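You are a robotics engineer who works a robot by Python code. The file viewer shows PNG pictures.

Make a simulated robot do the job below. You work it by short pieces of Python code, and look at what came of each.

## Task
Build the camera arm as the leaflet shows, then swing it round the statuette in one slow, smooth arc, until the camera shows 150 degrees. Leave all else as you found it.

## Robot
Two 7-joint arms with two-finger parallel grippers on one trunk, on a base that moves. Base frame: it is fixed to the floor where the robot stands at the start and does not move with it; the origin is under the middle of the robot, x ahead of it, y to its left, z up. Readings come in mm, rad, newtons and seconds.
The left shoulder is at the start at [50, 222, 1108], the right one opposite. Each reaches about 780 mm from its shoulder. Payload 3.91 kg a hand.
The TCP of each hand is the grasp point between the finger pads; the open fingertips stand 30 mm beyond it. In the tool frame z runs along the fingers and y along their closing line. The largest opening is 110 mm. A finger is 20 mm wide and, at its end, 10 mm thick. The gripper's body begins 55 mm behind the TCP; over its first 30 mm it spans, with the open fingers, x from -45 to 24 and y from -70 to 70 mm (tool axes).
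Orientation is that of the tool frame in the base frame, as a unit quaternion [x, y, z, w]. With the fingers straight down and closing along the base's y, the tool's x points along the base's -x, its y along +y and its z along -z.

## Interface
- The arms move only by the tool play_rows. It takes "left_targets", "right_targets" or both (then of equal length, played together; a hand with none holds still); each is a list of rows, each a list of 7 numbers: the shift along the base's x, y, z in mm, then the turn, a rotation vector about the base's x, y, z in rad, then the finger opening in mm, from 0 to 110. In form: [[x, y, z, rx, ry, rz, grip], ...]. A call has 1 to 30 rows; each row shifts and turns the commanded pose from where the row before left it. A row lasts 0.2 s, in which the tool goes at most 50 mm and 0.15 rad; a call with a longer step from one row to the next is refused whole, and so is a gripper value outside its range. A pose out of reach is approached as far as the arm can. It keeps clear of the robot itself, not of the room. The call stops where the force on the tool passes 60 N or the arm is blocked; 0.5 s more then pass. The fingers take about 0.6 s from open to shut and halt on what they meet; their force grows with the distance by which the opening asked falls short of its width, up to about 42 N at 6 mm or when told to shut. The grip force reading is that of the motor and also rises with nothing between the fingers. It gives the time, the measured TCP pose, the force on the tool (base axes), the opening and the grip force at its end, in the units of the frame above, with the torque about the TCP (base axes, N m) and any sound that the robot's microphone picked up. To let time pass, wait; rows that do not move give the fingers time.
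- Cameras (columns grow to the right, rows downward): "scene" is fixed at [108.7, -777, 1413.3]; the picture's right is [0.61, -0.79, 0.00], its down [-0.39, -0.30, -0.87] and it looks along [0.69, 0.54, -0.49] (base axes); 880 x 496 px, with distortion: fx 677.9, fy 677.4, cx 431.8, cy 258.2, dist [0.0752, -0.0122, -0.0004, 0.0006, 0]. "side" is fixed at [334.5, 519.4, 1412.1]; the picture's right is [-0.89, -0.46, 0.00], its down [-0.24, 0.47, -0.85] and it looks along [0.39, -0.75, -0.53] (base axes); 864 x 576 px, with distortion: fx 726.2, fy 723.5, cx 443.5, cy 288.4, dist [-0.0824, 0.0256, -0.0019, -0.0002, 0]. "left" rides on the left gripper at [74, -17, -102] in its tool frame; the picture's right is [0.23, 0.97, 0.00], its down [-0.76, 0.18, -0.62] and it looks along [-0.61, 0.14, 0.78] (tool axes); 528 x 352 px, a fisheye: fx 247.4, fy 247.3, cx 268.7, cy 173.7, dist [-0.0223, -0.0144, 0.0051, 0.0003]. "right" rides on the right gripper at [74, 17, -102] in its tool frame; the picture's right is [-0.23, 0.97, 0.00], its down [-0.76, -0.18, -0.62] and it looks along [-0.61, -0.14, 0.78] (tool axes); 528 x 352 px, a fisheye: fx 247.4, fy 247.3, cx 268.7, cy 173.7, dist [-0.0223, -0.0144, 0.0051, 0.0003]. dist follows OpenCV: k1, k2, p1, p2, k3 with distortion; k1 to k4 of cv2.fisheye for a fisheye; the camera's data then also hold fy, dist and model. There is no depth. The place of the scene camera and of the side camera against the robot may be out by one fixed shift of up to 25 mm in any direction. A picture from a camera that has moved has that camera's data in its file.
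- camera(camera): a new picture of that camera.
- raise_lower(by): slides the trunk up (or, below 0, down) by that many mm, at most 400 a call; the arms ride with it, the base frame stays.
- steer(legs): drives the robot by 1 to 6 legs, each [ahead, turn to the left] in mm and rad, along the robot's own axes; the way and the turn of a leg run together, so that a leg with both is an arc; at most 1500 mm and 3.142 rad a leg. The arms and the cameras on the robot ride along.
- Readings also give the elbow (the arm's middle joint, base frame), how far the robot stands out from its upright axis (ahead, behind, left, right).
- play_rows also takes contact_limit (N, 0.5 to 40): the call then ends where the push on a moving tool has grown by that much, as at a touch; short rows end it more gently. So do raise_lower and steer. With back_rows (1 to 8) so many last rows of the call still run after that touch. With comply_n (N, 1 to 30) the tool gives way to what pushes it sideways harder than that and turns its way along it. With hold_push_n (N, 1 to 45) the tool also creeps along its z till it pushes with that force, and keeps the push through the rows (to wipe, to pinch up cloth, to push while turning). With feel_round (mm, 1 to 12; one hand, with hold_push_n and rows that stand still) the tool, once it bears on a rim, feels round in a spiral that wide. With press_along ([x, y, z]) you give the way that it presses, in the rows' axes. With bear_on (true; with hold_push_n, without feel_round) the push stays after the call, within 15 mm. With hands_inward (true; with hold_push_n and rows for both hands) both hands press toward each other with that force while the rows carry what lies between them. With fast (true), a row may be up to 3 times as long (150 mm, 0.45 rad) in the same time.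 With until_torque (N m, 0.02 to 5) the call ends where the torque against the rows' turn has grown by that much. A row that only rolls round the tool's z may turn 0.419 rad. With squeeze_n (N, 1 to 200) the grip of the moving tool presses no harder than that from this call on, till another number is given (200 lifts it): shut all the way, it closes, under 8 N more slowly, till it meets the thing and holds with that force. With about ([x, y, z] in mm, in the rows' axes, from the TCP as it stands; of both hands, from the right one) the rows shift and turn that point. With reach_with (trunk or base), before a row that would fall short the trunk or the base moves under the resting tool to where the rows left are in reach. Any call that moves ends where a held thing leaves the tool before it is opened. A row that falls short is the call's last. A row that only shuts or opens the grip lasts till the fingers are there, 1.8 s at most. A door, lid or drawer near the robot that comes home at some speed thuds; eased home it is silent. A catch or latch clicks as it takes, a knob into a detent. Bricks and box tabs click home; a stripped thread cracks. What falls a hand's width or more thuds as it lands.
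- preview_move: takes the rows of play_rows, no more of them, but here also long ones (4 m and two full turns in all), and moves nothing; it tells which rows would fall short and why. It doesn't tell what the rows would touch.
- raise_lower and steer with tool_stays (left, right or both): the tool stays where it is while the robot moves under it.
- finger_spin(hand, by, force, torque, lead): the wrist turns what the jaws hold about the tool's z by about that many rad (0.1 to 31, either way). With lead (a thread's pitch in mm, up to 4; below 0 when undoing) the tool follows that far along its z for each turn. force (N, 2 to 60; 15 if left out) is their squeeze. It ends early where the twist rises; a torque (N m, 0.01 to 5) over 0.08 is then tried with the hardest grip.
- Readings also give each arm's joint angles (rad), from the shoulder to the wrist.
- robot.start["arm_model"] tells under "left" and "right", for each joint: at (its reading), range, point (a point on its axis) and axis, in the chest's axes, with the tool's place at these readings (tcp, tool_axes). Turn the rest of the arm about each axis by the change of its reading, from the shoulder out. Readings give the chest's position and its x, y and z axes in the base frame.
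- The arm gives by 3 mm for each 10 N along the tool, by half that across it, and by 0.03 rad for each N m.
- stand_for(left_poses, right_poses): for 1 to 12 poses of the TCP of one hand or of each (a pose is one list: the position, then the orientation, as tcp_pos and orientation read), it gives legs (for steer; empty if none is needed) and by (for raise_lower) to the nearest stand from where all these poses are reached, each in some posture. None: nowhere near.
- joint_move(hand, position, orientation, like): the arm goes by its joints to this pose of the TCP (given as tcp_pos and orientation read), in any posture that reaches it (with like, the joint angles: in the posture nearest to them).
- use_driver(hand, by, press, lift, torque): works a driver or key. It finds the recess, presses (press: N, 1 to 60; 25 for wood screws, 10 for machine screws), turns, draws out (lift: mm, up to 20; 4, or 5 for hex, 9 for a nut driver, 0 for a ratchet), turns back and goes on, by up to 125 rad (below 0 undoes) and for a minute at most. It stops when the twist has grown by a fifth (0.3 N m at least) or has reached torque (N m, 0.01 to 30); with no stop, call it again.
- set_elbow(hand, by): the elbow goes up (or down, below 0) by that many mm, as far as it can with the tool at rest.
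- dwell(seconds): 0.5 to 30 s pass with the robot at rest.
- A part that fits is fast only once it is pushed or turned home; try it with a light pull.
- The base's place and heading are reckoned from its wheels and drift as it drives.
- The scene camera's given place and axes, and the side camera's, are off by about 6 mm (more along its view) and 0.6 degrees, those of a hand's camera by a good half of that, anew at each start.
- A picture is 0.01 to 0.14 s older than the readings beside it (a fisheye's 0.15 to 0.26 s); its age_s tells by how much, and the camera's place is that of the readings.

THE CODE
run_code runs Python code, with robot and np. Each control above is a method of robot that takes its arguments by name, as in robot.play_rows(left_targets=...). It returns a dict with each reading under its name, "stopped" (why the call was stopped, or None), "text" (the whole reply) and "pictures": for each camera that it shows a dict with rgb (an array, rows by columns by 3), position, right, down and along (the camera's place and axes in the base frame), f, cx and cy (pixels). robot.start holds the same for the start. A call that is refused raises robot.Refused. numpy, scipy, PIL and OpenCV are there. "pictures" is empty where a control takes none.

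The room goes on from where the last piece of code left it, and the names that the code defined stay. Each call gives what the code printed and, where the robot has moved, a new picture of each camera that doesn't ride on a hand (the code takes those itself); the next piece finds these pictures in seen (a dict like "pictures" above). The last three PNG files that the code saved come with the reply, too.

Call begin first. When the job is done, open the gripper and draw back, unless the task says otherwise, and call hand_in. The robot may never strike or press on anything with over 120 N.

Request:
begin()

```text
The code runs in /workdir/runs/start0.
clock: 0.0
left_tcp_pos: [466.1, 9.7, 1050.0]
left_orientation: [-0.001, 1.0, 0.0, 0.0]
left_wrist_force: [-0.2, -0.1, 0.1]
left_torque: [0.01, -0.04, 0.01]
left_finger_gap: 110.2
left_grip_force: 0.0
left_joint angles: [1.857, 0.201, -1.538, 1.332, -1.318, 1.721, -1.984]
left_elbow: [332.9, 260.4, 1193.7]
right_tcp_pos: [310.6, -348.3, 1077.1]
right_orientation: [0.001, 1.0, 0.0, -0.001]
right_wrist_force: [0.4, -0.2, -0.5]
right_torque: [0.01, 0.01, -0.01]
right_finger_gap: 109.9
right_grip_force: 0.1
right_joint angles: [-0.084, 1.874, 0.501, 2.086, -1.098, 1.758, -2.491]
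right_elbow: [77.3, -502.3, 1204.2]
trunk travel left (down, up): [-350.0, 132.0]
robot x, y, heading: [1.7, 1.7, 0.001]
stands out: [511.0, 293.0, 322.0, 574.0]
chest position: [-0.6, 0.5, 1109.0]
chest axes: [[1.0, 0.0, 0.0], [0.0, 1.0, 0.0], [0.0, 0.0, 1.0]]
at 0 s; pictures: scene, side
```

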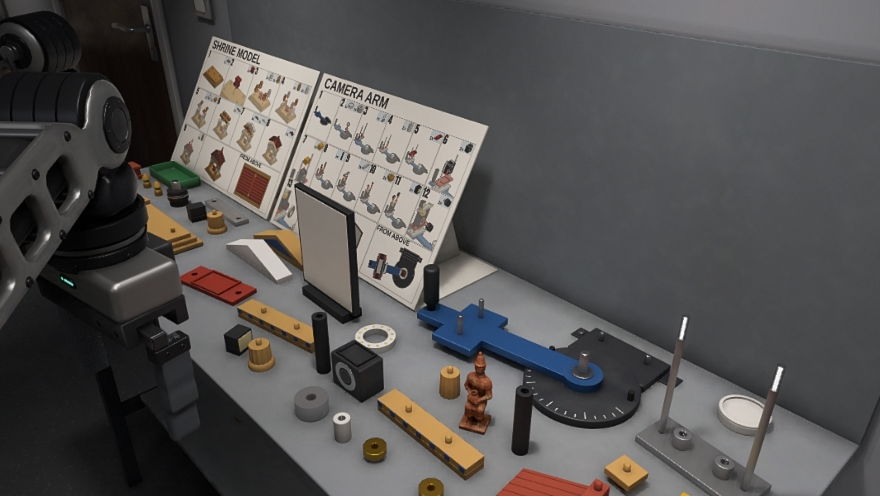

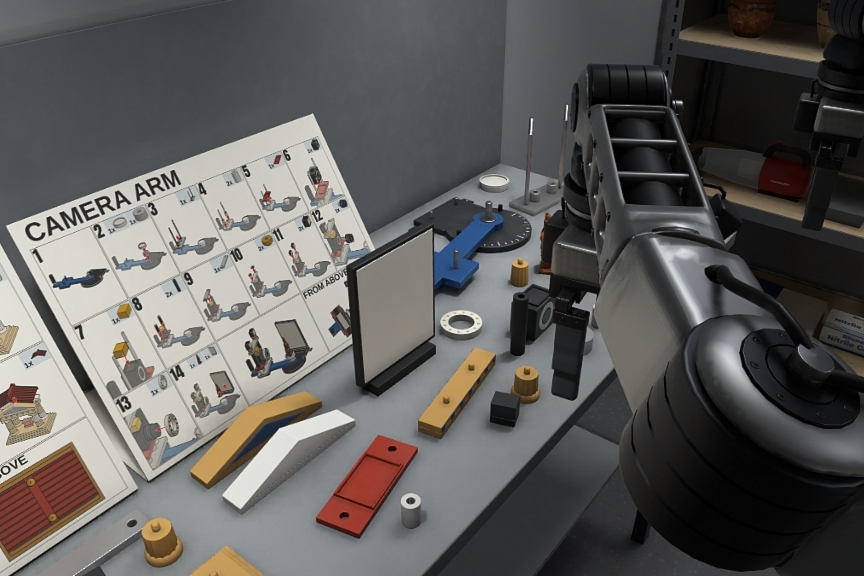

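```python
from PIL import Image
import cv2, json
print(robot.start.keys())
for k,v in robot.start.items():
    if k not in('pictures','text'): print(k, v)
for c in ['left','right']:
    r=robot.camera(camera=c)
    p=r['pictures'][c]
    print({k:v for k,v in p.items() if k!='rgb'})
    Image.fromarray(p['rgb']).resize((1056,704),Image.LANCZOS).save(f'{c}.png')
for c in ['scene','side']:
    p=robot.start['pictures'][c]
    print({k:v for k,v in p.items() if k!='rgb'})
```

```text
dict_keys(['stopped', 'text', 'clock', 'left_tcp_pos', 'left_orientation', 'left_wrist_force', 'left_torque', 'left_finger_gap', 'left_grip_force', 'left_joint angles', 'left_elbow', 'right_tcp_pos', 'right_orientation', 'right_wrist_force', 'right_torque', 'right_finger_gap', 'right_grip_force', 'right_joint angles', 'right_elbow', 'trunk travel left (down, up)', 'robot x, y, heading', 'stands out', 'chest position', 'chest axes', 'pictures', 'arm_model'])
stopped None
clock 0.0
left_tcp_pos [466.1, 9.7, 1050.0]
left_orientation [-0.001, 1.0, 0.0, 0.0]
left_wrist_force [-0.2, -0.1, 0.1]
left_torque [0.01, -0.04, 0.01]
left_finger_gap 110.2
left_grip_force 0.0
left_joint angles [1.857, 0.201, -1.538, 1.332, -1.318, 1.721, -1.984]
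left_elbow [332.9, 260.4, 1193.7]
right_tcp_pos [310.6, -348.3, 1077.1]
right_orientation [0.001, 1.0, 0.0, -0.001]
right_wrist_force [0.4, -0.2, -0.5]
right_torque [0.01, 0.01, -0.01]
right_finger_gap 109.9
right_grip_force 0.1
right_joint angles [-0.084, 1.874, 0.501, 2.086, -1.098, 1.758, -2.491]
right_elbow [77.3, -502.3, 1204.2]
trunk travel left (down, up) [-350.0, 132.0]
robot x, y, heading [1.7, 1.7, 0.001]
stands out [511.0, 293.0, 322.0, 574.0]
chest position [-0.6, 0.5, 1109.0]
chest axes [[1.0, 0.0, 0.0], [0.0, 1.0, 0.0], [0.0, 0.0, 1.0]]
arm_model {'left': {'at': [1.85738, 0.20019, -1.53833, 1.33186, -1.3172, 1.72124, -1.98461], 'range': [[-1.15192, 2.96706], [-0.40143, 2.56563], [-2.56563, 2.56563], [0.03491, 2.51327], [-2.86234, 2.86234], [-2.00713, 2.00713], [-3.00197, 3.00197]], 'point': [[50.0, 157.8, 0.0], [50.0, 222.2, 0.0], [133.9, 240.0, 24.7], [333.4, 261.8, 84.2], [387.6, 186.9, 103.0], [465.7, 9.8, 132.4], [465.7, 9.8, 77.4]], 'axis': [[0.0, -1.0, 0.0], [-0.2826, 0.0, 0.9592], [-0.9401, -0.1988, -0.277], [0.2886, -0.0317, -0.9569], [-0.3989, 0.9046, -0.1503], [0.915, 0.4035, 0.0005], [-0.0006, 0.0002, 1.0]], 'slides': [False, False, False, False, False, False, False], 'tcp': [465.8, 9.8, -57.6], 'tool_axes': [[-1.0, -0.0016, -0.0006], [-0.0016, 1.0, -0.0002], [0.0006, -0.0002, -1.0]]}, 'right': {'at': [-0.0836, 1.87396, 0.50021, 2.08619, -1.09799, 1.75807, -2.49006], 'range': [[-1.15192, 2.96706], [-0.40143, 2.56563], [-2.56563, 2.56563], [0.03491, 2.51327], [-2.86234, 2.86234], [-2.00713, 2.00713], [-3.00197, 3.00197]], 'point': [[50.0, -157.8, 0.0], [50.0, -222.2, 0.0], [52.2, -307.4, 26.6], [75.7, -503.4, 96.2], [157.2, -463.8, 122.3], [310.3, -347.2, 158.8], [310.3, -347.2, 103.8]], 'axis': [[0.0, -1.0, 0.0], [-0.9965, 0.0, 0.0836], [0.025, -0.9544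, 0.2975], [-0.4079, 0.262, 0.8746], [0.7818, 0.595, 0.1864], [-0.6056, 0.7958, -0.0002], [0.0002, -0.0001, -1.0]], 'slides': [False, False, False, False, False, False, False], 'tcp': [310.3, -347.3, -31.2], 'tool_axes': [[-1.0, 0.0011, -0.0002], [0.0011, 1.0, -0.0001], [0.0002, -0.0001, -1.0]]}}
{'position': array([ 391.5,   -8.5, 1152. ]), 'right': array([-2.297e-01,  9.733e-01, -7.000e-04]), 'down': array([0.7606, 0.1799, 0.6237]), 'along': array([ 0.6073,  0.1427, -0.7816]), 'f': 247.4, 'cx': 268.7, 'cy': 173.7, 'fy': 247.3, 'dist': array([-0.0223, -0.0144,  0.0051,  0.0003]), 'model': 'fisheye', 'age_s': 0.257}
{'position': array([ 237.3, -330.7, 1178.8]), 'right': array([ 0.2279,  0.9737, -0.0024]), 'down': array([ 0.7619, -0.1767,  0.6232]), 'along': array([ 0.6063, -0.1439, -0.7821]), 'f': 247.4, 'cx': 268.7, 'cy': 173.7, 'fy': 247.3, 'dist': array([-0.0223, -0.0144,  0.0051,  0.0003]), 'model': 'fisheye', 'age_s': 0.224}
{'position': array([ 108.7, -777. , 1413.3]), 'right': array([ 0.6137, -0.7895,  0.    ]), 'down': array([-0.3865, -0.3004, -0.872 ]), 'along': array([ 0.6884,  0.5352, -0.4895]), 'f': 677.9, 'cx': 431.8, 'cy': 258.2, 'fy': 677.4, 'dist': array([ 0.0752, -0.0122, -0.0004,  0.0006,  0.    ]), 'model': 'radial', 'age_s': 0.093}
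{'position': array([ 334.5,  519.4, 1412.1]), 'right': array([-0.8873, -0.4612,  0.    ]), 'down': array([-0.2435,  0.4685, -0.8492]), 'along': array([ 0.3917, -0.7535, -0.5281]), 'f': 726.2, 'cx': 443.5, 'cy': 288.4, 'fy': 723.5, 'dist': array([-0.0824,  0.0256, -0.0019, -0.0002,  0.    ]), 'model': 'radial', 'age_s': 0.113}
at 0 s; pictures: left.png, right.png
```

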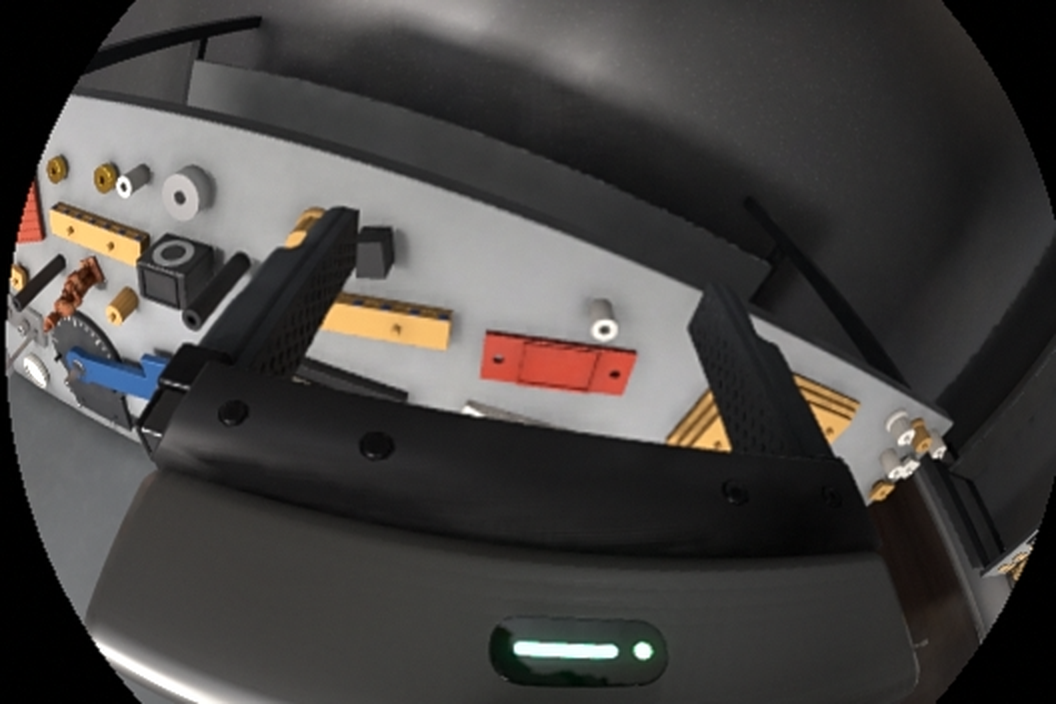

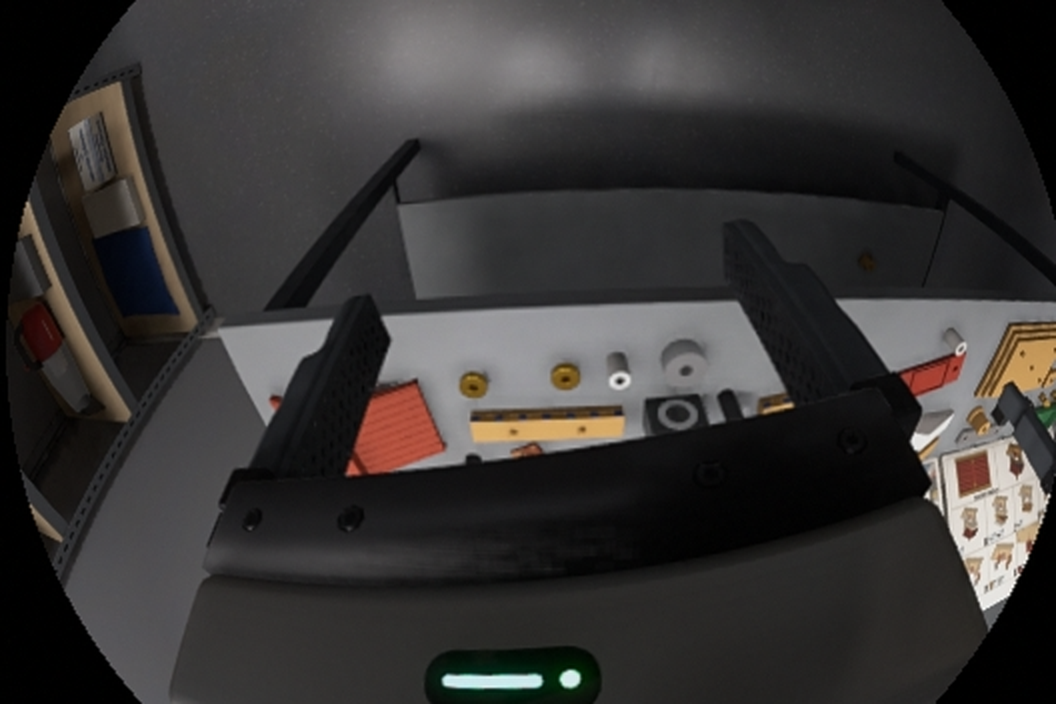

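```python
def crop(p,box,s,name):
    im=Image.fromarray(p['rgb'] if isinstance(p,dict) else p).crop(box)
    im.resize((int(im.width*s),int(im.height*s)),Image.LANCZOS).save(name)
S0=robot.start['pictures']
crop(S0['side'],(0,100,400,490),3.5,'a.png')
crop(S0['scene'],(270,60,510,320),5,'b.png')
crop(S0['scene'],(400,240,820,496),3.5,'c.png')
```

```text
at 0 s; pictures: a.png, b.png, c.png
```

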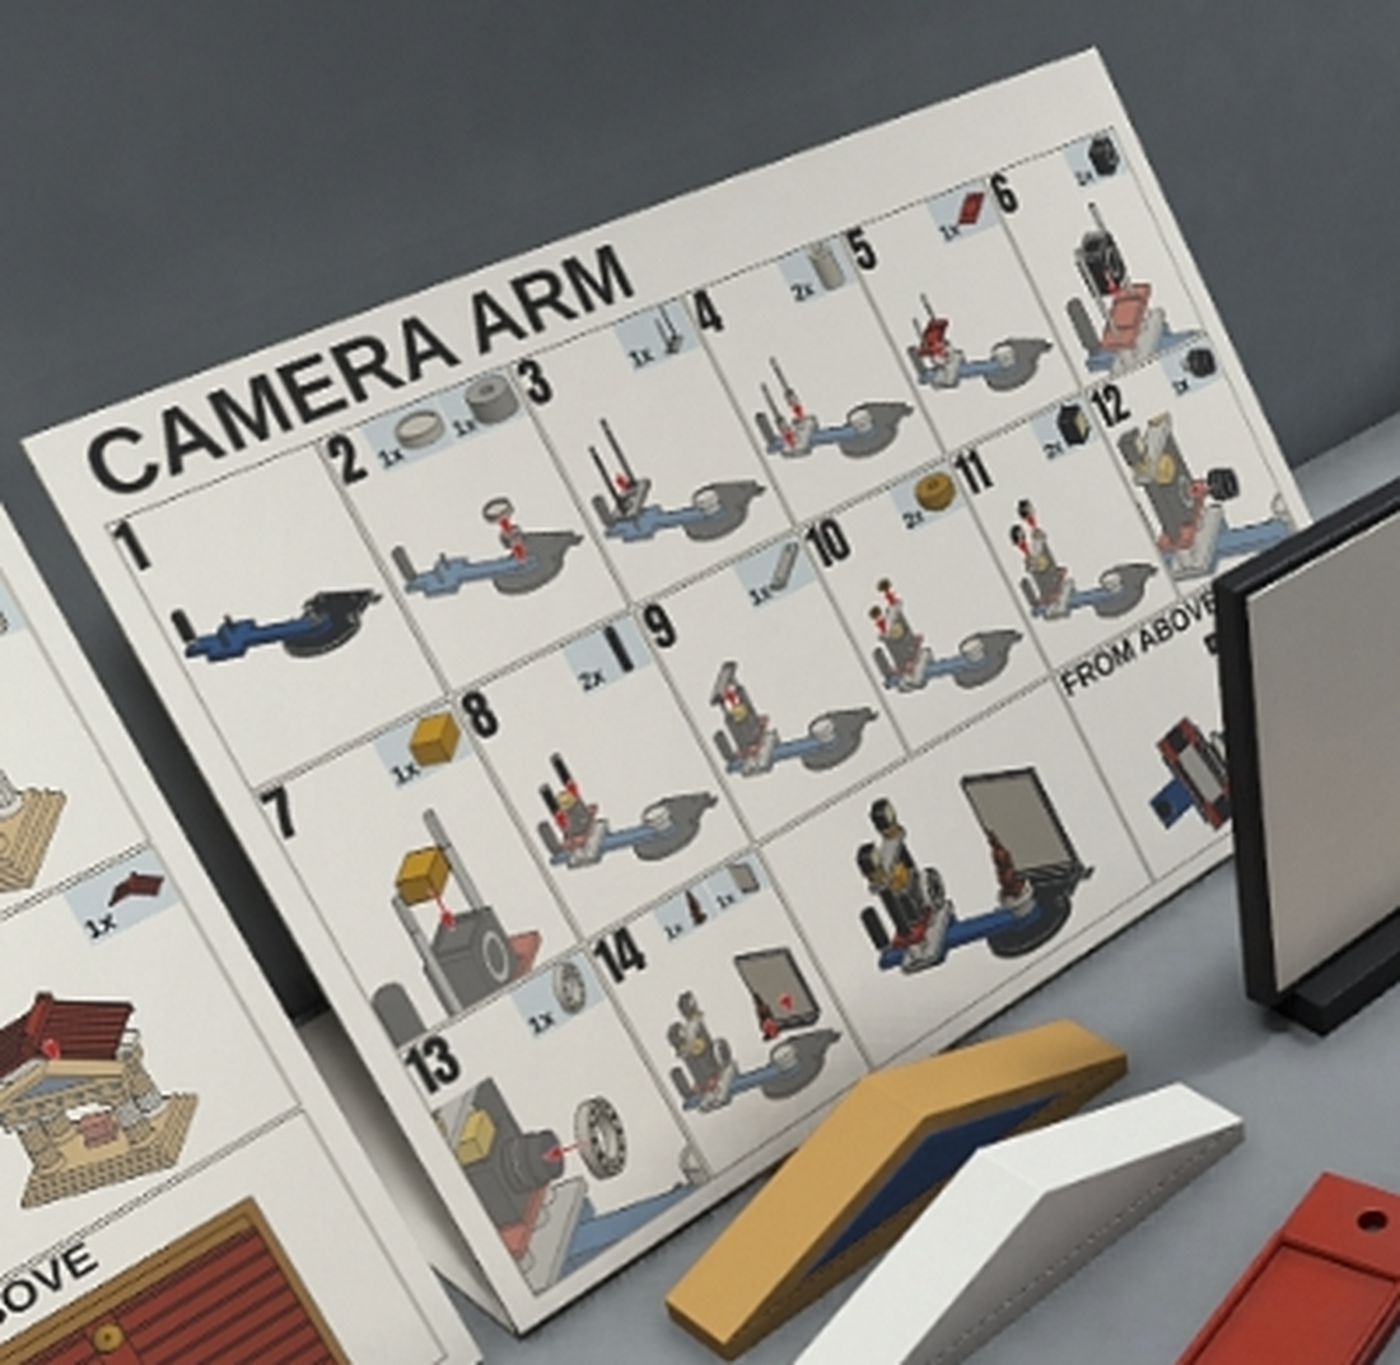

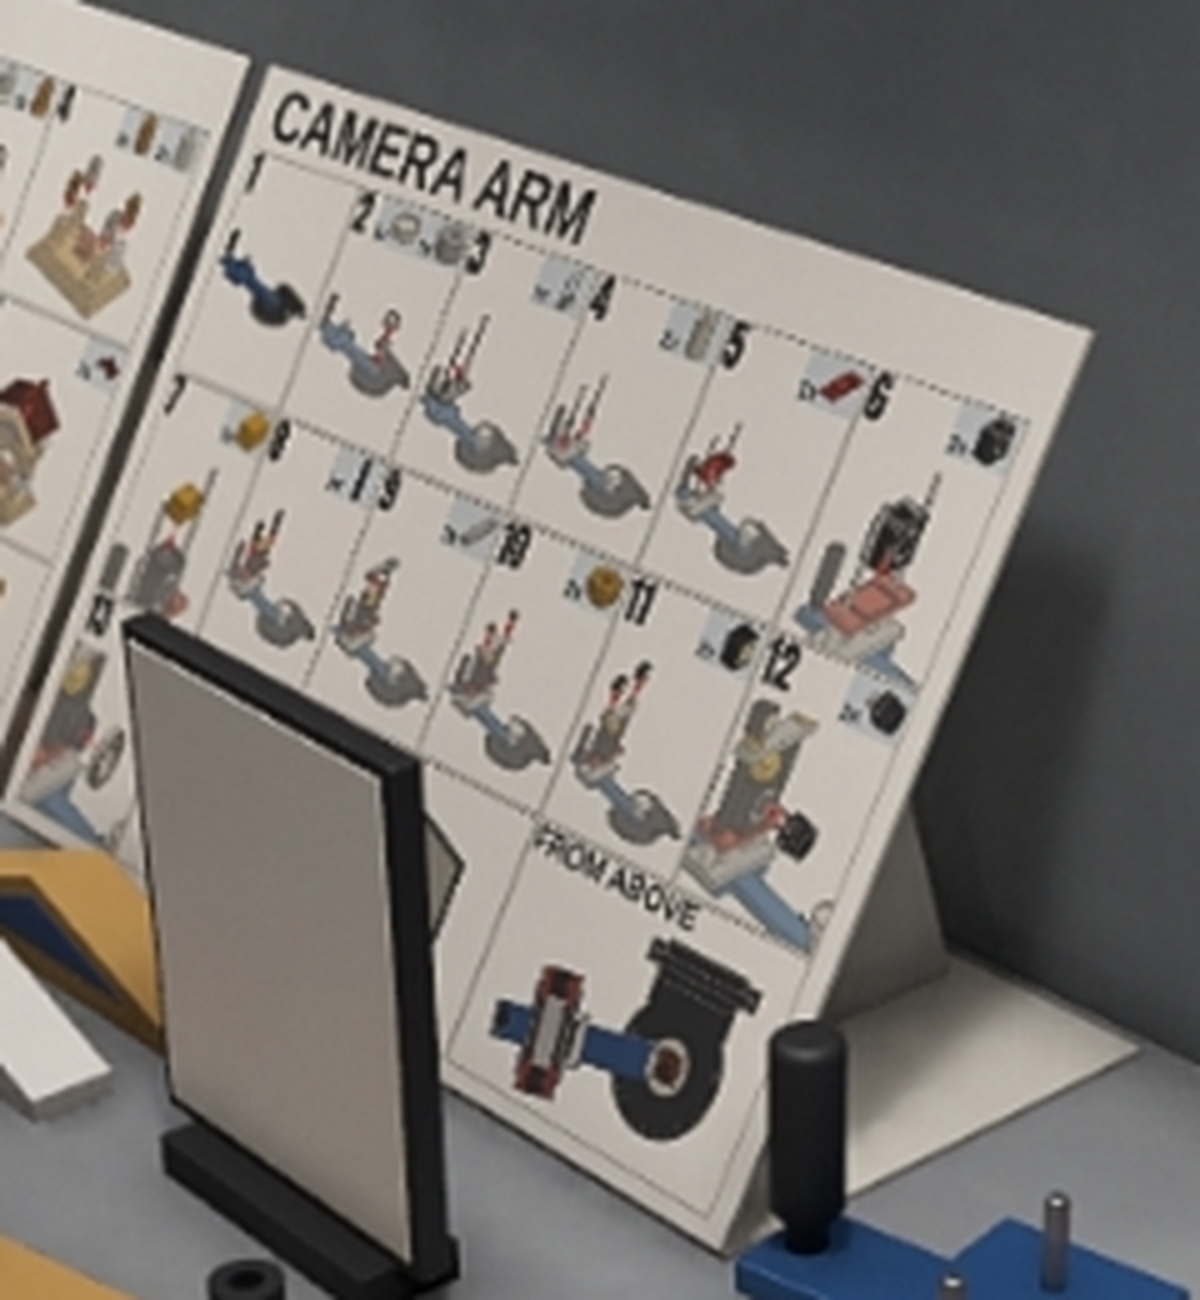

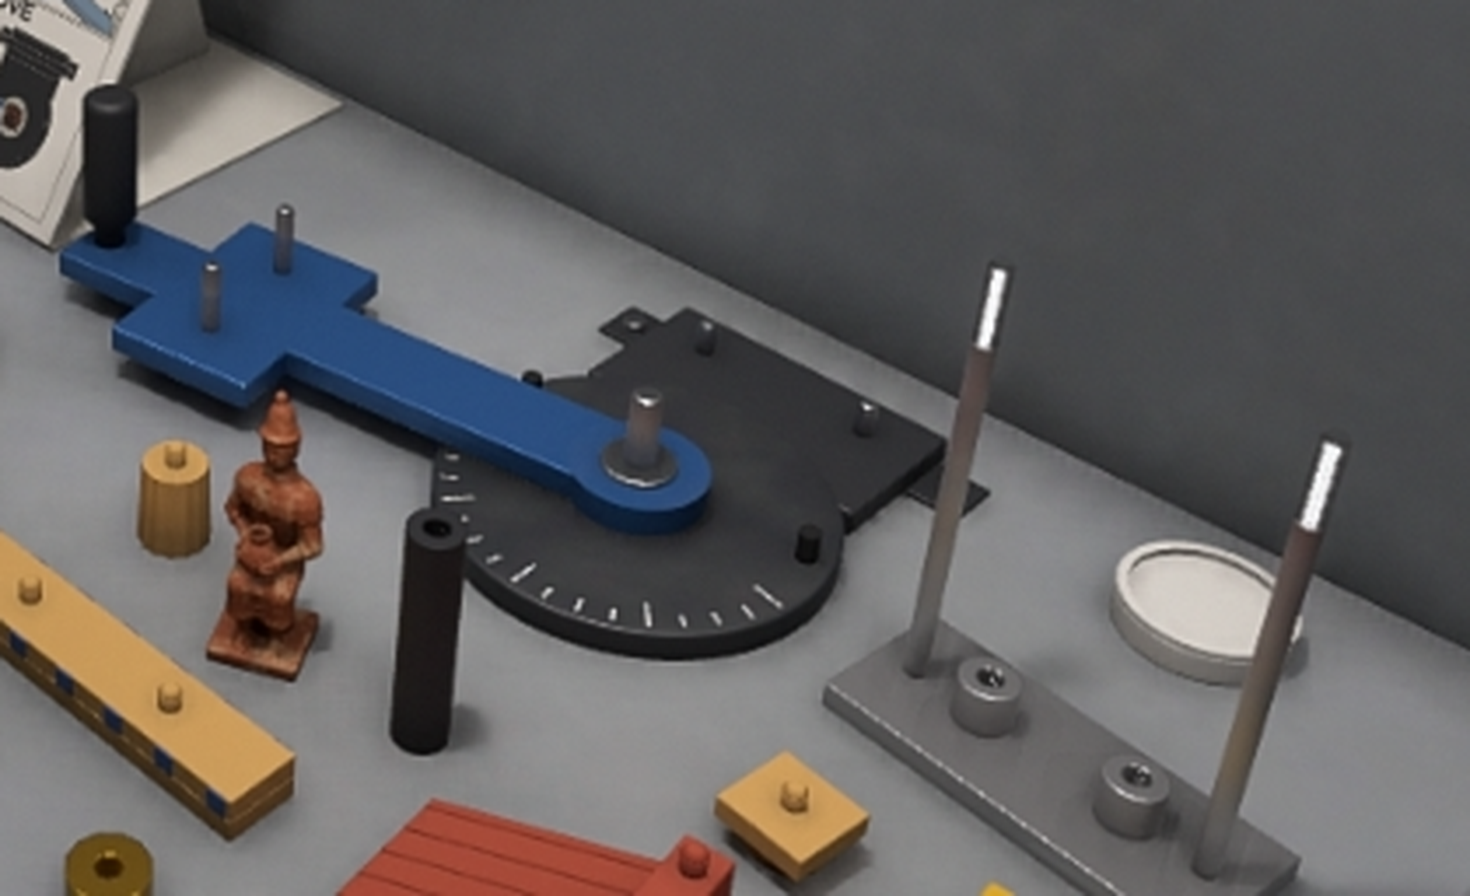

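```python
lib = r'''
import numpy as np, cv2, pickle, os, time
from PIL import Image, ImageDraw
from scipy.spatial.transform import Rotation as Rot
from scipy.optimize import least_squares
np.set_printoptions(precision=2,suppress=True,linewidth=160)
def KK(p): return np.array([[p['f'],0,p['cx']],[0,p['fy'],p['cy']],[0,0,1.]])
def RR(p):
    M=np.array([p['right'],p['down'],p['along']],float); u,s,vt=np.linalg.svd(M); return u@vt
def proj(p,X):
    X=np.atleast_2d(np.array(X,float)); Xc=(X-np.array(p['position']))@RR(p).T
    d=np.array(p['dist'],float)
    if p['model']=='fisheye':
        r=np.hypot(Xc[:,0],Xc[:,1]); th=np.arctan2(r,Xc[:,2])
        td=th*(1+d[0]*th**2+d[1]*th**4+d[2]*th**6+d[3]*th**8); s=td/np.maximum(r,1e-9)
        return np.c_[p['f']*Xc[:,0]*s+p['cx'],p['fy']*Xc[:,1]*s+p['cy']]
    x=Xc[:,0]/Xc[:,2]; y=Xc[:,1]/Xc[:,2]; r2=x*x+y*y; k=1+d[0]*r2+d[1]*r2**2+d[4]*r2**3
    xd=x*k+2*d[2]*x*y+d[3]*(r2+2*x*x); yd=y*k+d[2]*(r2+2*y*y)+2*d[3]*x*y
    return np.c_[p['f']*xd+p['cx'],p['fy']*yd+p['cy']]
def rays(p,uv):
    uv=np.atleast_2d(np.array(uv,float)); d=np.array(p['dist'],float)
    if p['model']=='fisheye':
        x=(uv[:,0]-p['cx'])/p['f']; y=(uv[:,1]-p['cy'])/p['fy']; td=np.hypot(x,y); th=td.copy()
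        for i in range(12): th=td/(1+d[0]*th**2+d[1]*th**4+d[2]*th**6+d[3]*th**8)
        s=np.sin(th)/np.maximum(td,1e-9); v=np.c_[x*s,y*s,np.cos(th)]
    else:
        q=cv2.undistortPoints(uv.reshape(-1,1,2),KK(p),d).reshape(-1,2); v=np.c_[q,np.ones(len(q))]; v/=np.linalg.norm(v,axis=1)[:,None]
    return v@RR(p)
def ray(p,uv): return rays(p,uv)[0]
def onz(p,uv,z):
    v=rays(p,uv); o=np.array(p['position']); X=o+v*((z-o[2])/v[:,2])[:,None]
    return X[0] if np.ndim(uv)==1 else X
def tri(*obs):
    A=np.zeros((3,3)); b=np.zeros(3)
    for p,uv in obs:
        v=ray(p,uv); M=np.eye(3)-np.outer(v,v); A+=M; b+=M@np.array(p['position'])
    X=np.linalg.solve(A,b)
    return X,[round(float(np.linalg.norm(np.cross(X-np.array(p['position']),ray(p,uv)))),1) for p,uv in obs]
def plane_img(p,o,ex,ey,w,h,s):
    # rectified image: pixel (u,v) -> o+ex*u/s+ey*v/s
    U,V=np.meshgrid(np.arange(int(w*s)),np.arange(int(h*s)))
    X=np.array(o)[None]+np.outer(U.ravel()/s,ex)+np.outer(V.ravel()/s,ey)
    q=proj(p,X).astype(np.float32)
    return cv2.remap(p['rgb'],q[:,0].reshape(U.shape),q[:,1].reshape(U.shape),cv2.INTER_CUBIC)
def save(a,name):
    Image.fromarray(np.ascontiguousarray(a)).save(name)
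def zoom(p,box,s,name=None,grid=10,gamma=1.0,pts=None):
    rgb=p['rgb'] if isinstance(p,dict) else p
    if gamma!=1: rgb=(255*(rgb/255.)**gamma).astype(np.uint8)
    box=[int(round(b)) for b in box]
    im=Image.fromarray(rgb).crop(box); im=im.resize((int(im.width*s),int(im.height*s)),Image.BICUBIC)
    d=ImageDraw.Draw(im)
    if grid:
        for u in range((box[0]//grid+1)*grid,box[2],grid):
            x=(u-box[0]+.5)*s; d.line([x,0,x,8],fill=(255,255,0)); d.text((x+2,8),str(u),fill=(255,255,0))
        for v in range((box[1]//grid+1)*grid,box[3],grid):
            y=(v-box[1]+.5)*s; d.line([0,y,8,y],fill=(255,255,0)); d.text((10,y-5),str(v),fill=(255,255,0))
    if pts is not None:
        for u,v in np.atleast_2d(pts):
            x=(u-box[0]+.5)*s;y=(v-box[1]+.5)*s; d.ellipse([x-1.2,y-1.2,x+1.2,y+1.2],fill=(0,255,0))
    if name: im.save(name)
    return im
'''
open('lib.py','w').write(lib); exec(lib)
sc,sd=S0['scene'],S0['side']
for n,a,b in [('leaf TL',(323.5,73),(6,226)),('leaf TR',(489,126),(313,113.5)),('red plate corner',(257,290),(417,447)),('ring',(375,335),(461,321)),('pivot top',(584.5,354),(489,202)),('rodL',(685.5,316),(531,117)),('dish',(745,410),(494,180)),('tube top',(320,314),(520,296)),('screen top',(297,185),(351,262))]:
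    print(n,tri((sc,a),(sd,b)))
```

```text
leaf TL (array([ 997.42,  168.33, 1095.08]), [4.4, 4.4])
leaf TR (array([ 930.54, -246.59, 1094.54]), [3.6, 3.6])
red plate corner (array([647.45,   1.2 , 837.1 ]), [13.7, 13.7])
ring (array([ 690.79, -224.25,  842.37]), [4.4, 4.4])
pivot top (array([ 777.84, -504.46,  887.75]), [4.3, 4.3])
rodL (array([ 755.25, -618.56, 1005.72]), [4.1, 4.1])
dish (array([ 847.98, -684.41,  845.95]), [3.2, 3.2])
tube top (array([ 602.91, -210.45,  918.36]), [3.0, 3.0])
screen top (array([ 733.75,  -39.42, 1015.6 ]), [7.4, 7.4])
at 0 s; pictures: none, as the robot has not moved
```

```python
lib2 = r'''
ST={}
PICS={}
LOG=[]
def upd(r):
    for k,v in r.items():
        if k not in ('pictures',): ST[k]=v
    LOG.append(r.get('text',''))
    return r
def P(h): return np.array(ST[h+'_tcp_pos'],float)
def Q(h): return Rot.from_quat(ST[h+'_orientation'])
GR={'left':110,'right':110}
DOWN=Rot.from_quat([0,1,0,0])
def ori(yaw=0,pitch=0,roll=0):
    # yaw about base z (deg), pitch: fingers tilt forward (deg), roll about tool z
    return Rot.from_euler('z',yaw,degrees=True)*Rot.from_euler('y',-pitch,degrees=True)*DOWN*Rot.from_euler('z',roll,degrees=True)
def mkrows(p0,R0,p1,R1,g,step=30,rstep=0.12,n=None):
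    d=np.array(p1,float)-p0; rv=(R1*R0.inv()).as_rotvec()
    if n is None: n=int(max(1,np.ceil(np.linalg.norm(d)/step),np.ceil(np.linalg.norm(rv)/rstep)))
    return [[*map(float,d/n),*map(float,rv/n),float(g)] for i in range(n)]
def show(h,r=None):
    R=Q(h); e=(R*DOWN.inv()).as_euler('xyz',degrees=True)
    print(h,'p',P(h),'rpy',e,'F',ST[h+'_wrist_force'],'T',ST[h+'_torque'],'gap',ST[h+'_finger_gap'],'gf',ST[h+'_grip_force'],'t',ST['clock'], ('STOP '+str(ST['stopped'])) if ST.get('stopped') else '')
def extra(r):
    keys=('clock','left_','right_','trunk travel','robot x','stands out','chest ','at ')
    for l in r['text'].split('\n'):
        if l.strip() and not l.startswith(keys): print('   >>',l)
def play(h,rows,quiet=False,**kw):
    for i in range(0,len(rows),30):
        r=upd(robot.play_rows(**{h+'_targets':rows[i:i+30]},**kw))
        extra(r)
        if r['stopped']: break
    GR[h]=rows[-1][6]
    if not quiet: show(h)
    return r
def go(h,p=None,R=None,g=None,step=30,rstep=0.12,quiet=False,**kw):
    p=P(h) if p is None else p; R=Q(h) if R is None else R; g=GR[h] if g is None else g
    return play(h,mkrows(P(h),Q(h),p,R,g,step,rstep),quiet=quiet,**kw)
def rel(h,d,g=None,step=30,quiet=False,**kw):
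    g=GR[h] if g is None else g
    return play(h,mkrows(np.zeros(3),DOWN,d,DOWN,g,step),quiet=quiet,**kw)
def grip(h,g,**kw): return play(h,[[0,0,0,0,0,0,g]],**kw)
def prev(h,wps):
    p,R=P(h),Q(h); rows=[]
    for p1,R1 in wps:
        rows+=mkrows(p,R,p1,R1,GR[h],n=1); p,R=np.array(p1,float),R1
    r=robot.preview_move(**{h+'_targets':rows}); print(r['text']); return r
def cam(c,name=None):
    r=upd(robot.camera(camera=c)); p=dict(r['pictures'][c])
    if c in('left','right'): p['tcp']=P(c); p['quat']=np.array(ST[c+'_orientation']); p['gap']=ST[c+'_finger_gap']
    p['cam']=c
    if name: PICS[name]=p; pickle.dump(p,open(f'pic_{name}.pkl','wb'))
    return p
def big(p,name,s=2,rot=0,gamma=1):
    rgb=p['rgb']
    if gamma!=1: rgb=(255*(rgb/255.)**gamma).astype(np.uint8)
    im=Image.fromarray(rgb); im=im.resize((int(im.width*s),int(im.height*s)),Image.LANCZOS)
    if rot: im=im.rotate(rot,expand=True)
    im.save(name)
'''
open('lib2.py','w').write(lib2); exec(lib2)
upd(robot.start)
print(onz(sd,(149,482),830), onz(sc,(415,310),830))
for uv in [(300,290),(356,321)]: print(onz(sc,uv,830))
r=prev('left',[([600,80,1120],ori(-9,40)),([860,80,1060],ori(-9,40))])
print(r.keys())
```

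```text
[864.41 186.6  830.  ] [ 783.79 -219.27  830.  ]
[715.07 -35.46 830.  ]
[ 706.19 -167.82  830.  ]
left hand would fall short: row 2 (row 2: the arm is stretched; short by 133.0 mm and 0.0 rad; no clear posture reaches the last pose from here; it does with the base 200.0 mm ahead and 0.0 to the left; with reach_with the robot looks for a place from which the rows are in reach)
dict_keys(['stopped', 'text', 'left hand would fall short', 'pictures'])
at 0 s; pictures: scene, side
```

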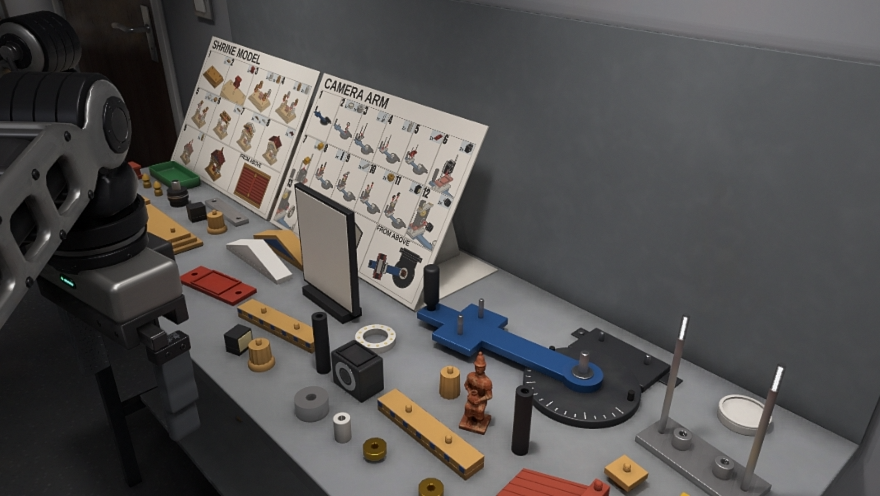

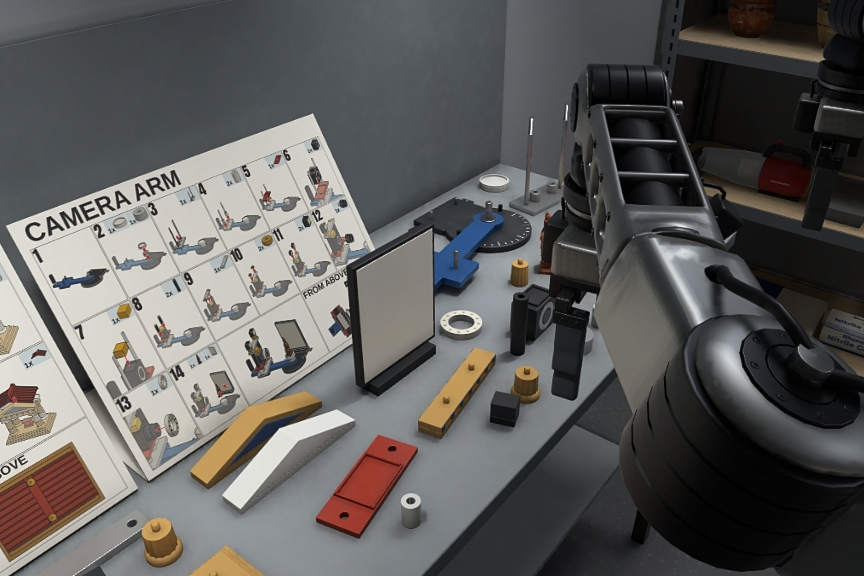

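```python
pl=cam('left','l0'); pr=cam('right','r0')
def topmap(p,x0,x1,y0,y1,z,s,name=None,grid=50,gamma=1):
    a=plane_img(p,[x1,y1,z],[0,-1,0],[-1,0,0],y1-y0,x1-x0,s)
    if gamma!=1: a=(255*(a/255.)**gamma).astype(np.uint8)
    im=Image.fromarray(a); d=ImageDraw.Draw(im)
    for y in range(int(np.ceil(y0/grid)*grid),int(y1),grid):
        u=(y1-y)*s; d.line([u,0,u,10],fill=(255,255,0)); d.text((u+2,10),str(y),fill=(255,255,0))
        for x in range(int(np.ceil(x0/grid)*grid),int(x1),grid):
            v=(x1-x)*s; d.point([u,v],fill=(0,255,0)); d.ellipse([u-1,v-1,u+1,v+1],fill=(0,255,0))
    for x in range(int(np.ceil(x0/grid)*grid),int(x1),grid):
        v=(x1-x)*s; d.line([0,v,10,v],fill=(255,255,0)); d.text((12,v-5),str(x),fill=(255,255,0))
    if name: im.save(name)
    return im
topmap(sc,400,1050,-1000,800,830,0.85,'a.png')
topmap(pl,400,1050,-1000,800,830,0.85,'b.png')
topmap(pr,400,1050,-1000,800,830,0.85,'c.png')
```

```text
at 0 s; pictures: a.png, b.png, c.png
```

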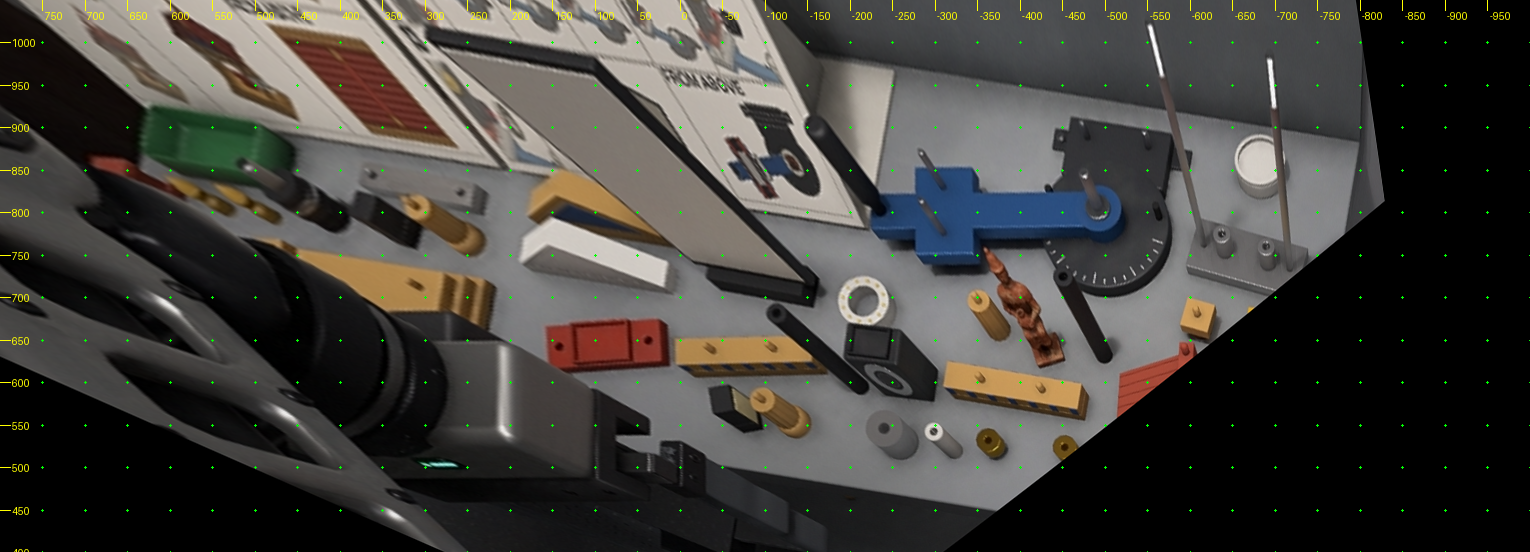

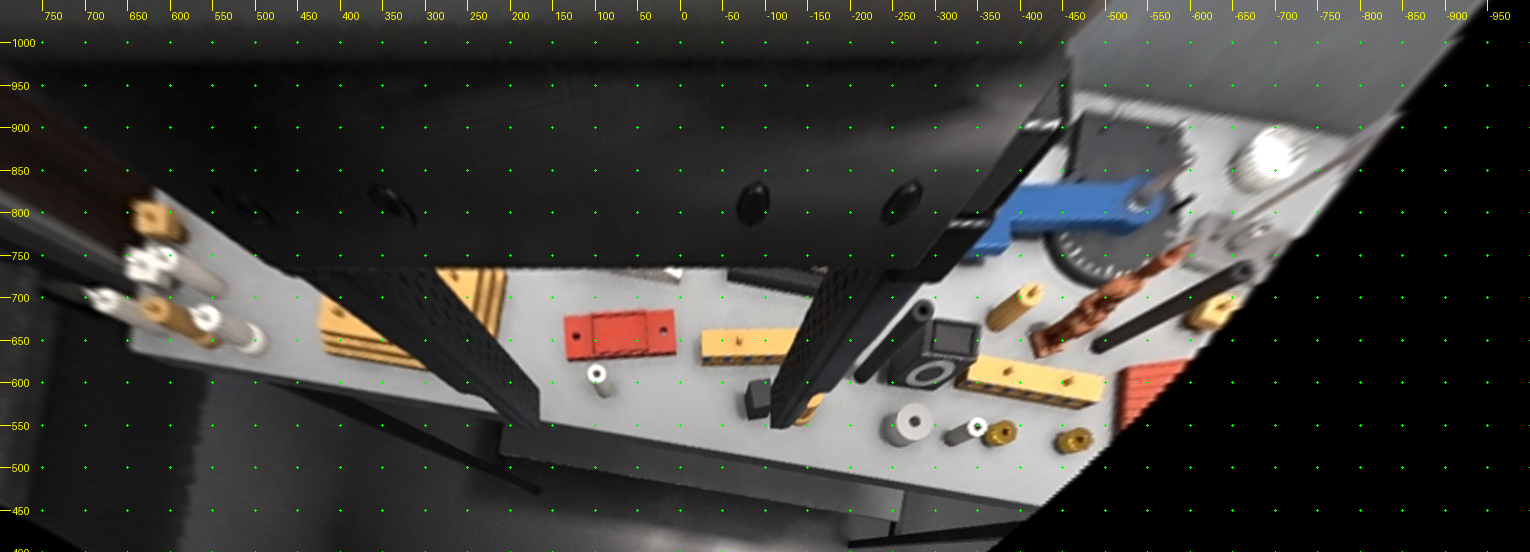

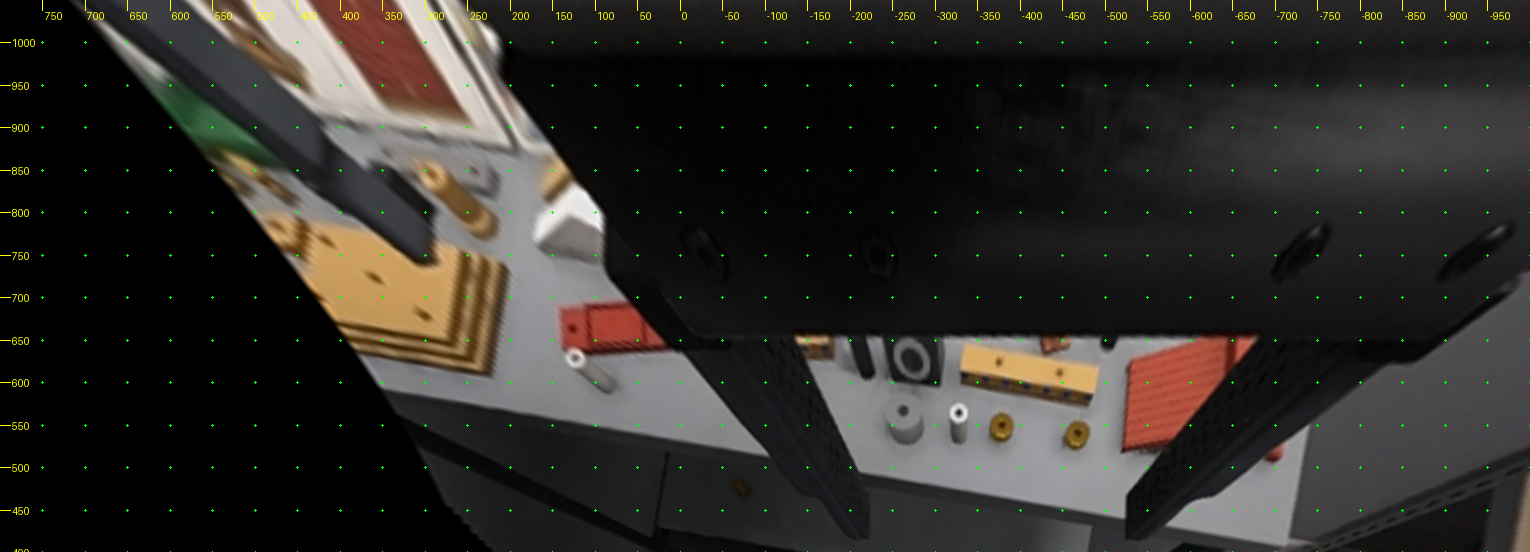

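```python
go('left',[330,330,1100],ori(0))
go('left',[200,400,1100],ori(0))
go('right',[200,-400,1100],ori(0))
print(ST['stands out'],ST['left_elbow'],ST['right_elbow'],ST['left_joint angles'],ST['right_joint angles'])
big(cam('left','l1'),'a.png');big(cam('right','r1'),'b.png')
```

```text
>> left joints allow a turn about the tool's z of: [0.524, -5.411]
left p [ 331.9  331.1 1100.9] rpy [-0.11 -0.11  0.11] F [-0.4, -0.9, 0.2] T [0.01, -0.02, 0.0] gap 110.2 gf 0.0 t 2.9 
   >> left hand out of reach, approached as far as the arm can: row 3 (row 3: joint 1, 6 at its end (1 is at the shoulder); short by 29.0 mm and 0.0 rad)
   >> left joints allow a turn about the tool's z of: [0.524, -5.411]
left p [ 276.8  358.3 1099.9] rpy [0.   0.   0.11] F [-0.9, -0.1, 0.0] T [-0.02, 0.01, 0.01] gap 110.2 gf 0.0 t 4.2 
   >> right joints allow a turn about the tool's z of: [6.109, -0.349]
right p [ 197.8 -399.3 1098.9] rpy [0.11 0.   0.  ] F [0.0, -0.9, -0.4] T [0.0, 0.01, 0.02] gap 109.9 gf 0.2 t 6.0 
[325.0, 293.0, 581.0, 561.0] [73.4, 514.1, 1158.0] [-54.0, -492.8, 1183.1] [2.958, 1.435, -2.327, 2.122, -1.089, 2.011, -2.41] [1.073, 2.053, -0.482, 2.234, -0.97, 1.899, -2.733]
at 6 s; pictures: scene, side, a.png, b.png
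```

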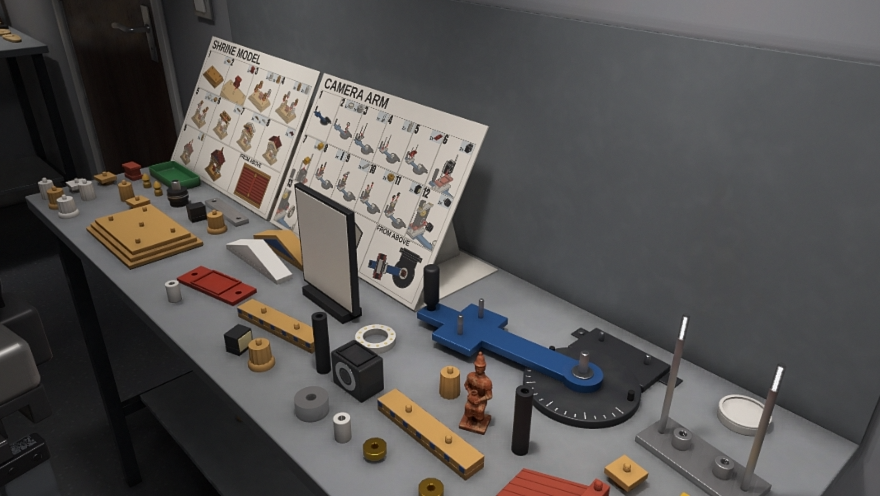

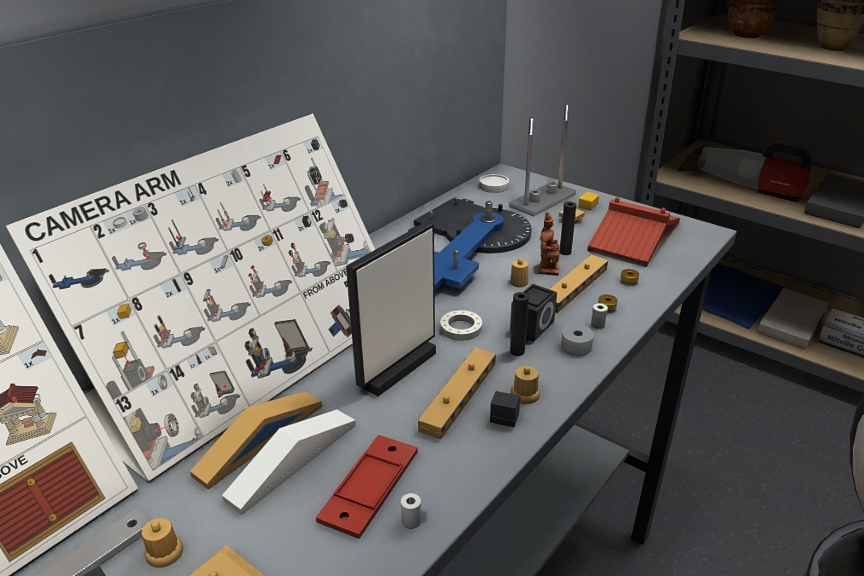

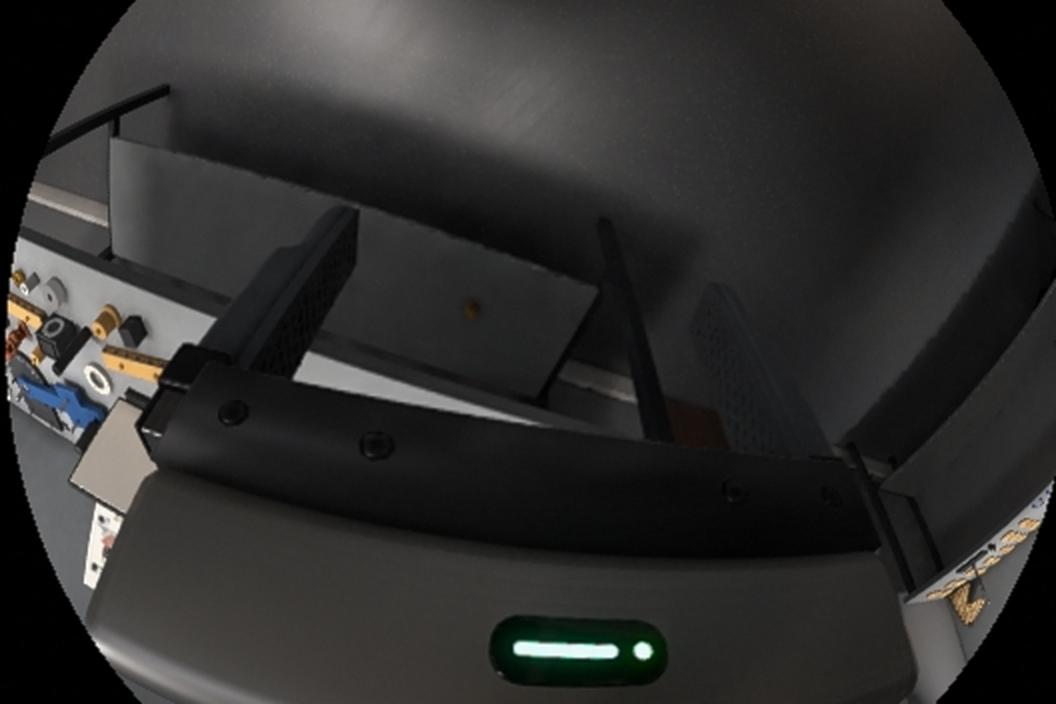

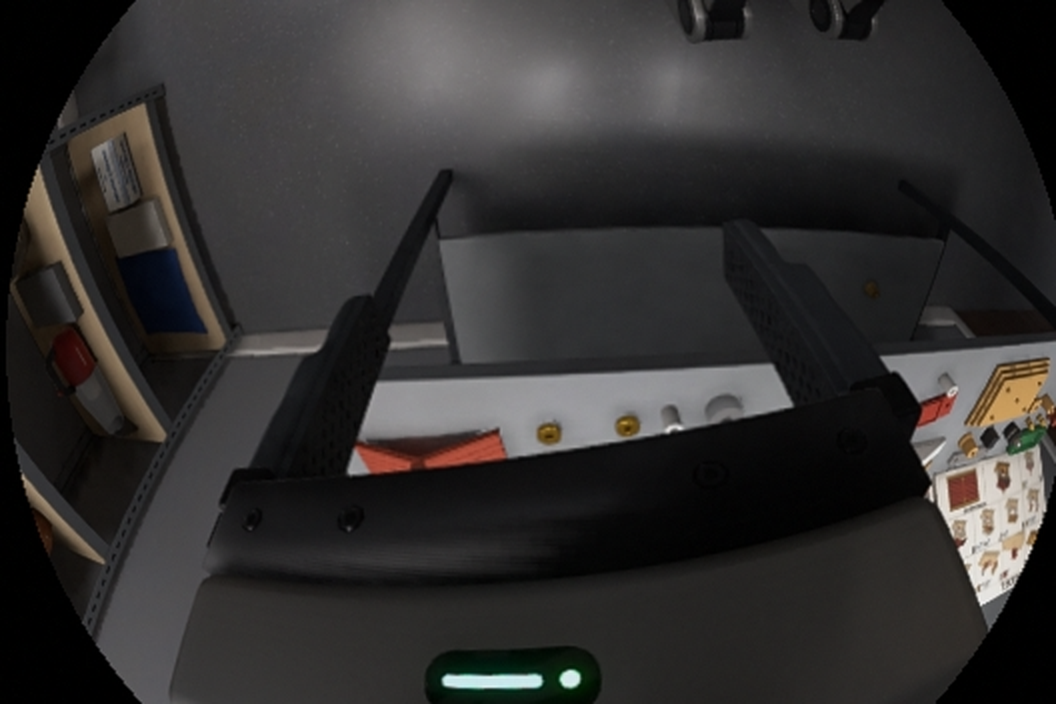

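```python
print(onz(PICS['r1'],(360,20),50),onz(PICS['r1'],(420,19),50))
print(tri((PICS['r1'],(435,144)),(PICS['l1'],(236,154)),(PICS['r0'],(434,130))))
print(onz(PICS['r1'],(223,86),0),onz(PICS['r1'],(451,91),0))
go('left',[400,300,1120],ori(0))
go('right',[400,-300,1120],ori(0))
go('right',[400,-300,1120],ori(10,-30))
big(cam('right','r2'),'b.png')
print(ST['stands out'],ST['left_elbow'],ST['right_elbow'],ST['left_joint angles'],ST['right_joint angles'])
```

```text
[237.05  24.94  50.  ] [233.9  367.76  50.  ]
(array([845.88, 338.46, 281.13]), [1.6, 4.5, 4.4])
[ 452.78 -693.44    0.  ] [682.76 640.05   0.  ]
   >> left joints allow a turn about the tool's z of: [0.524, -5.585]
left p [ 401.3  301.1 1119. ] rpy [0.   0.11 0.  ] F [-0.3, 0.3, 0.9] T [0.01, -0.04, 0.0] gap 110.2 gf 0.1 t 7.4 
   >> right joints allow a turn about the tool's z of: [5.76, -0.524]
right p [ 401.9 -298.2 1117.8] rpy [0.   0.23 0.  ] F [0.4, 0.1, -0.6] T [0.03, -0.03, -0.02] gap 109.9 gf 0.1 t 9.5 
   >> right joints allow a turn about the tool's z of: [5.934, 0.0]
right p [ 400.  -300.3 1123.8] rpy [ 0.19 30.01 10.03] F [-0.6, 1.0, 0.2] T [0.0, -0.01, -0.02] gap 109.9 gf 0.0 t 10.9 
[550.0, 293.0, 529.0, 456.0] [169.2, 457.8, 1245.3] [220.5, -383.0, 1290.0] [2.492, 0.97, -2.112, 1.717, -1.059, 1.754, -2.484] [-0.691, 2.527, 0.7, 1.347, -0.724, 2.021, -2.894]
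at 11 s; pictures: scene, side, b.png
```

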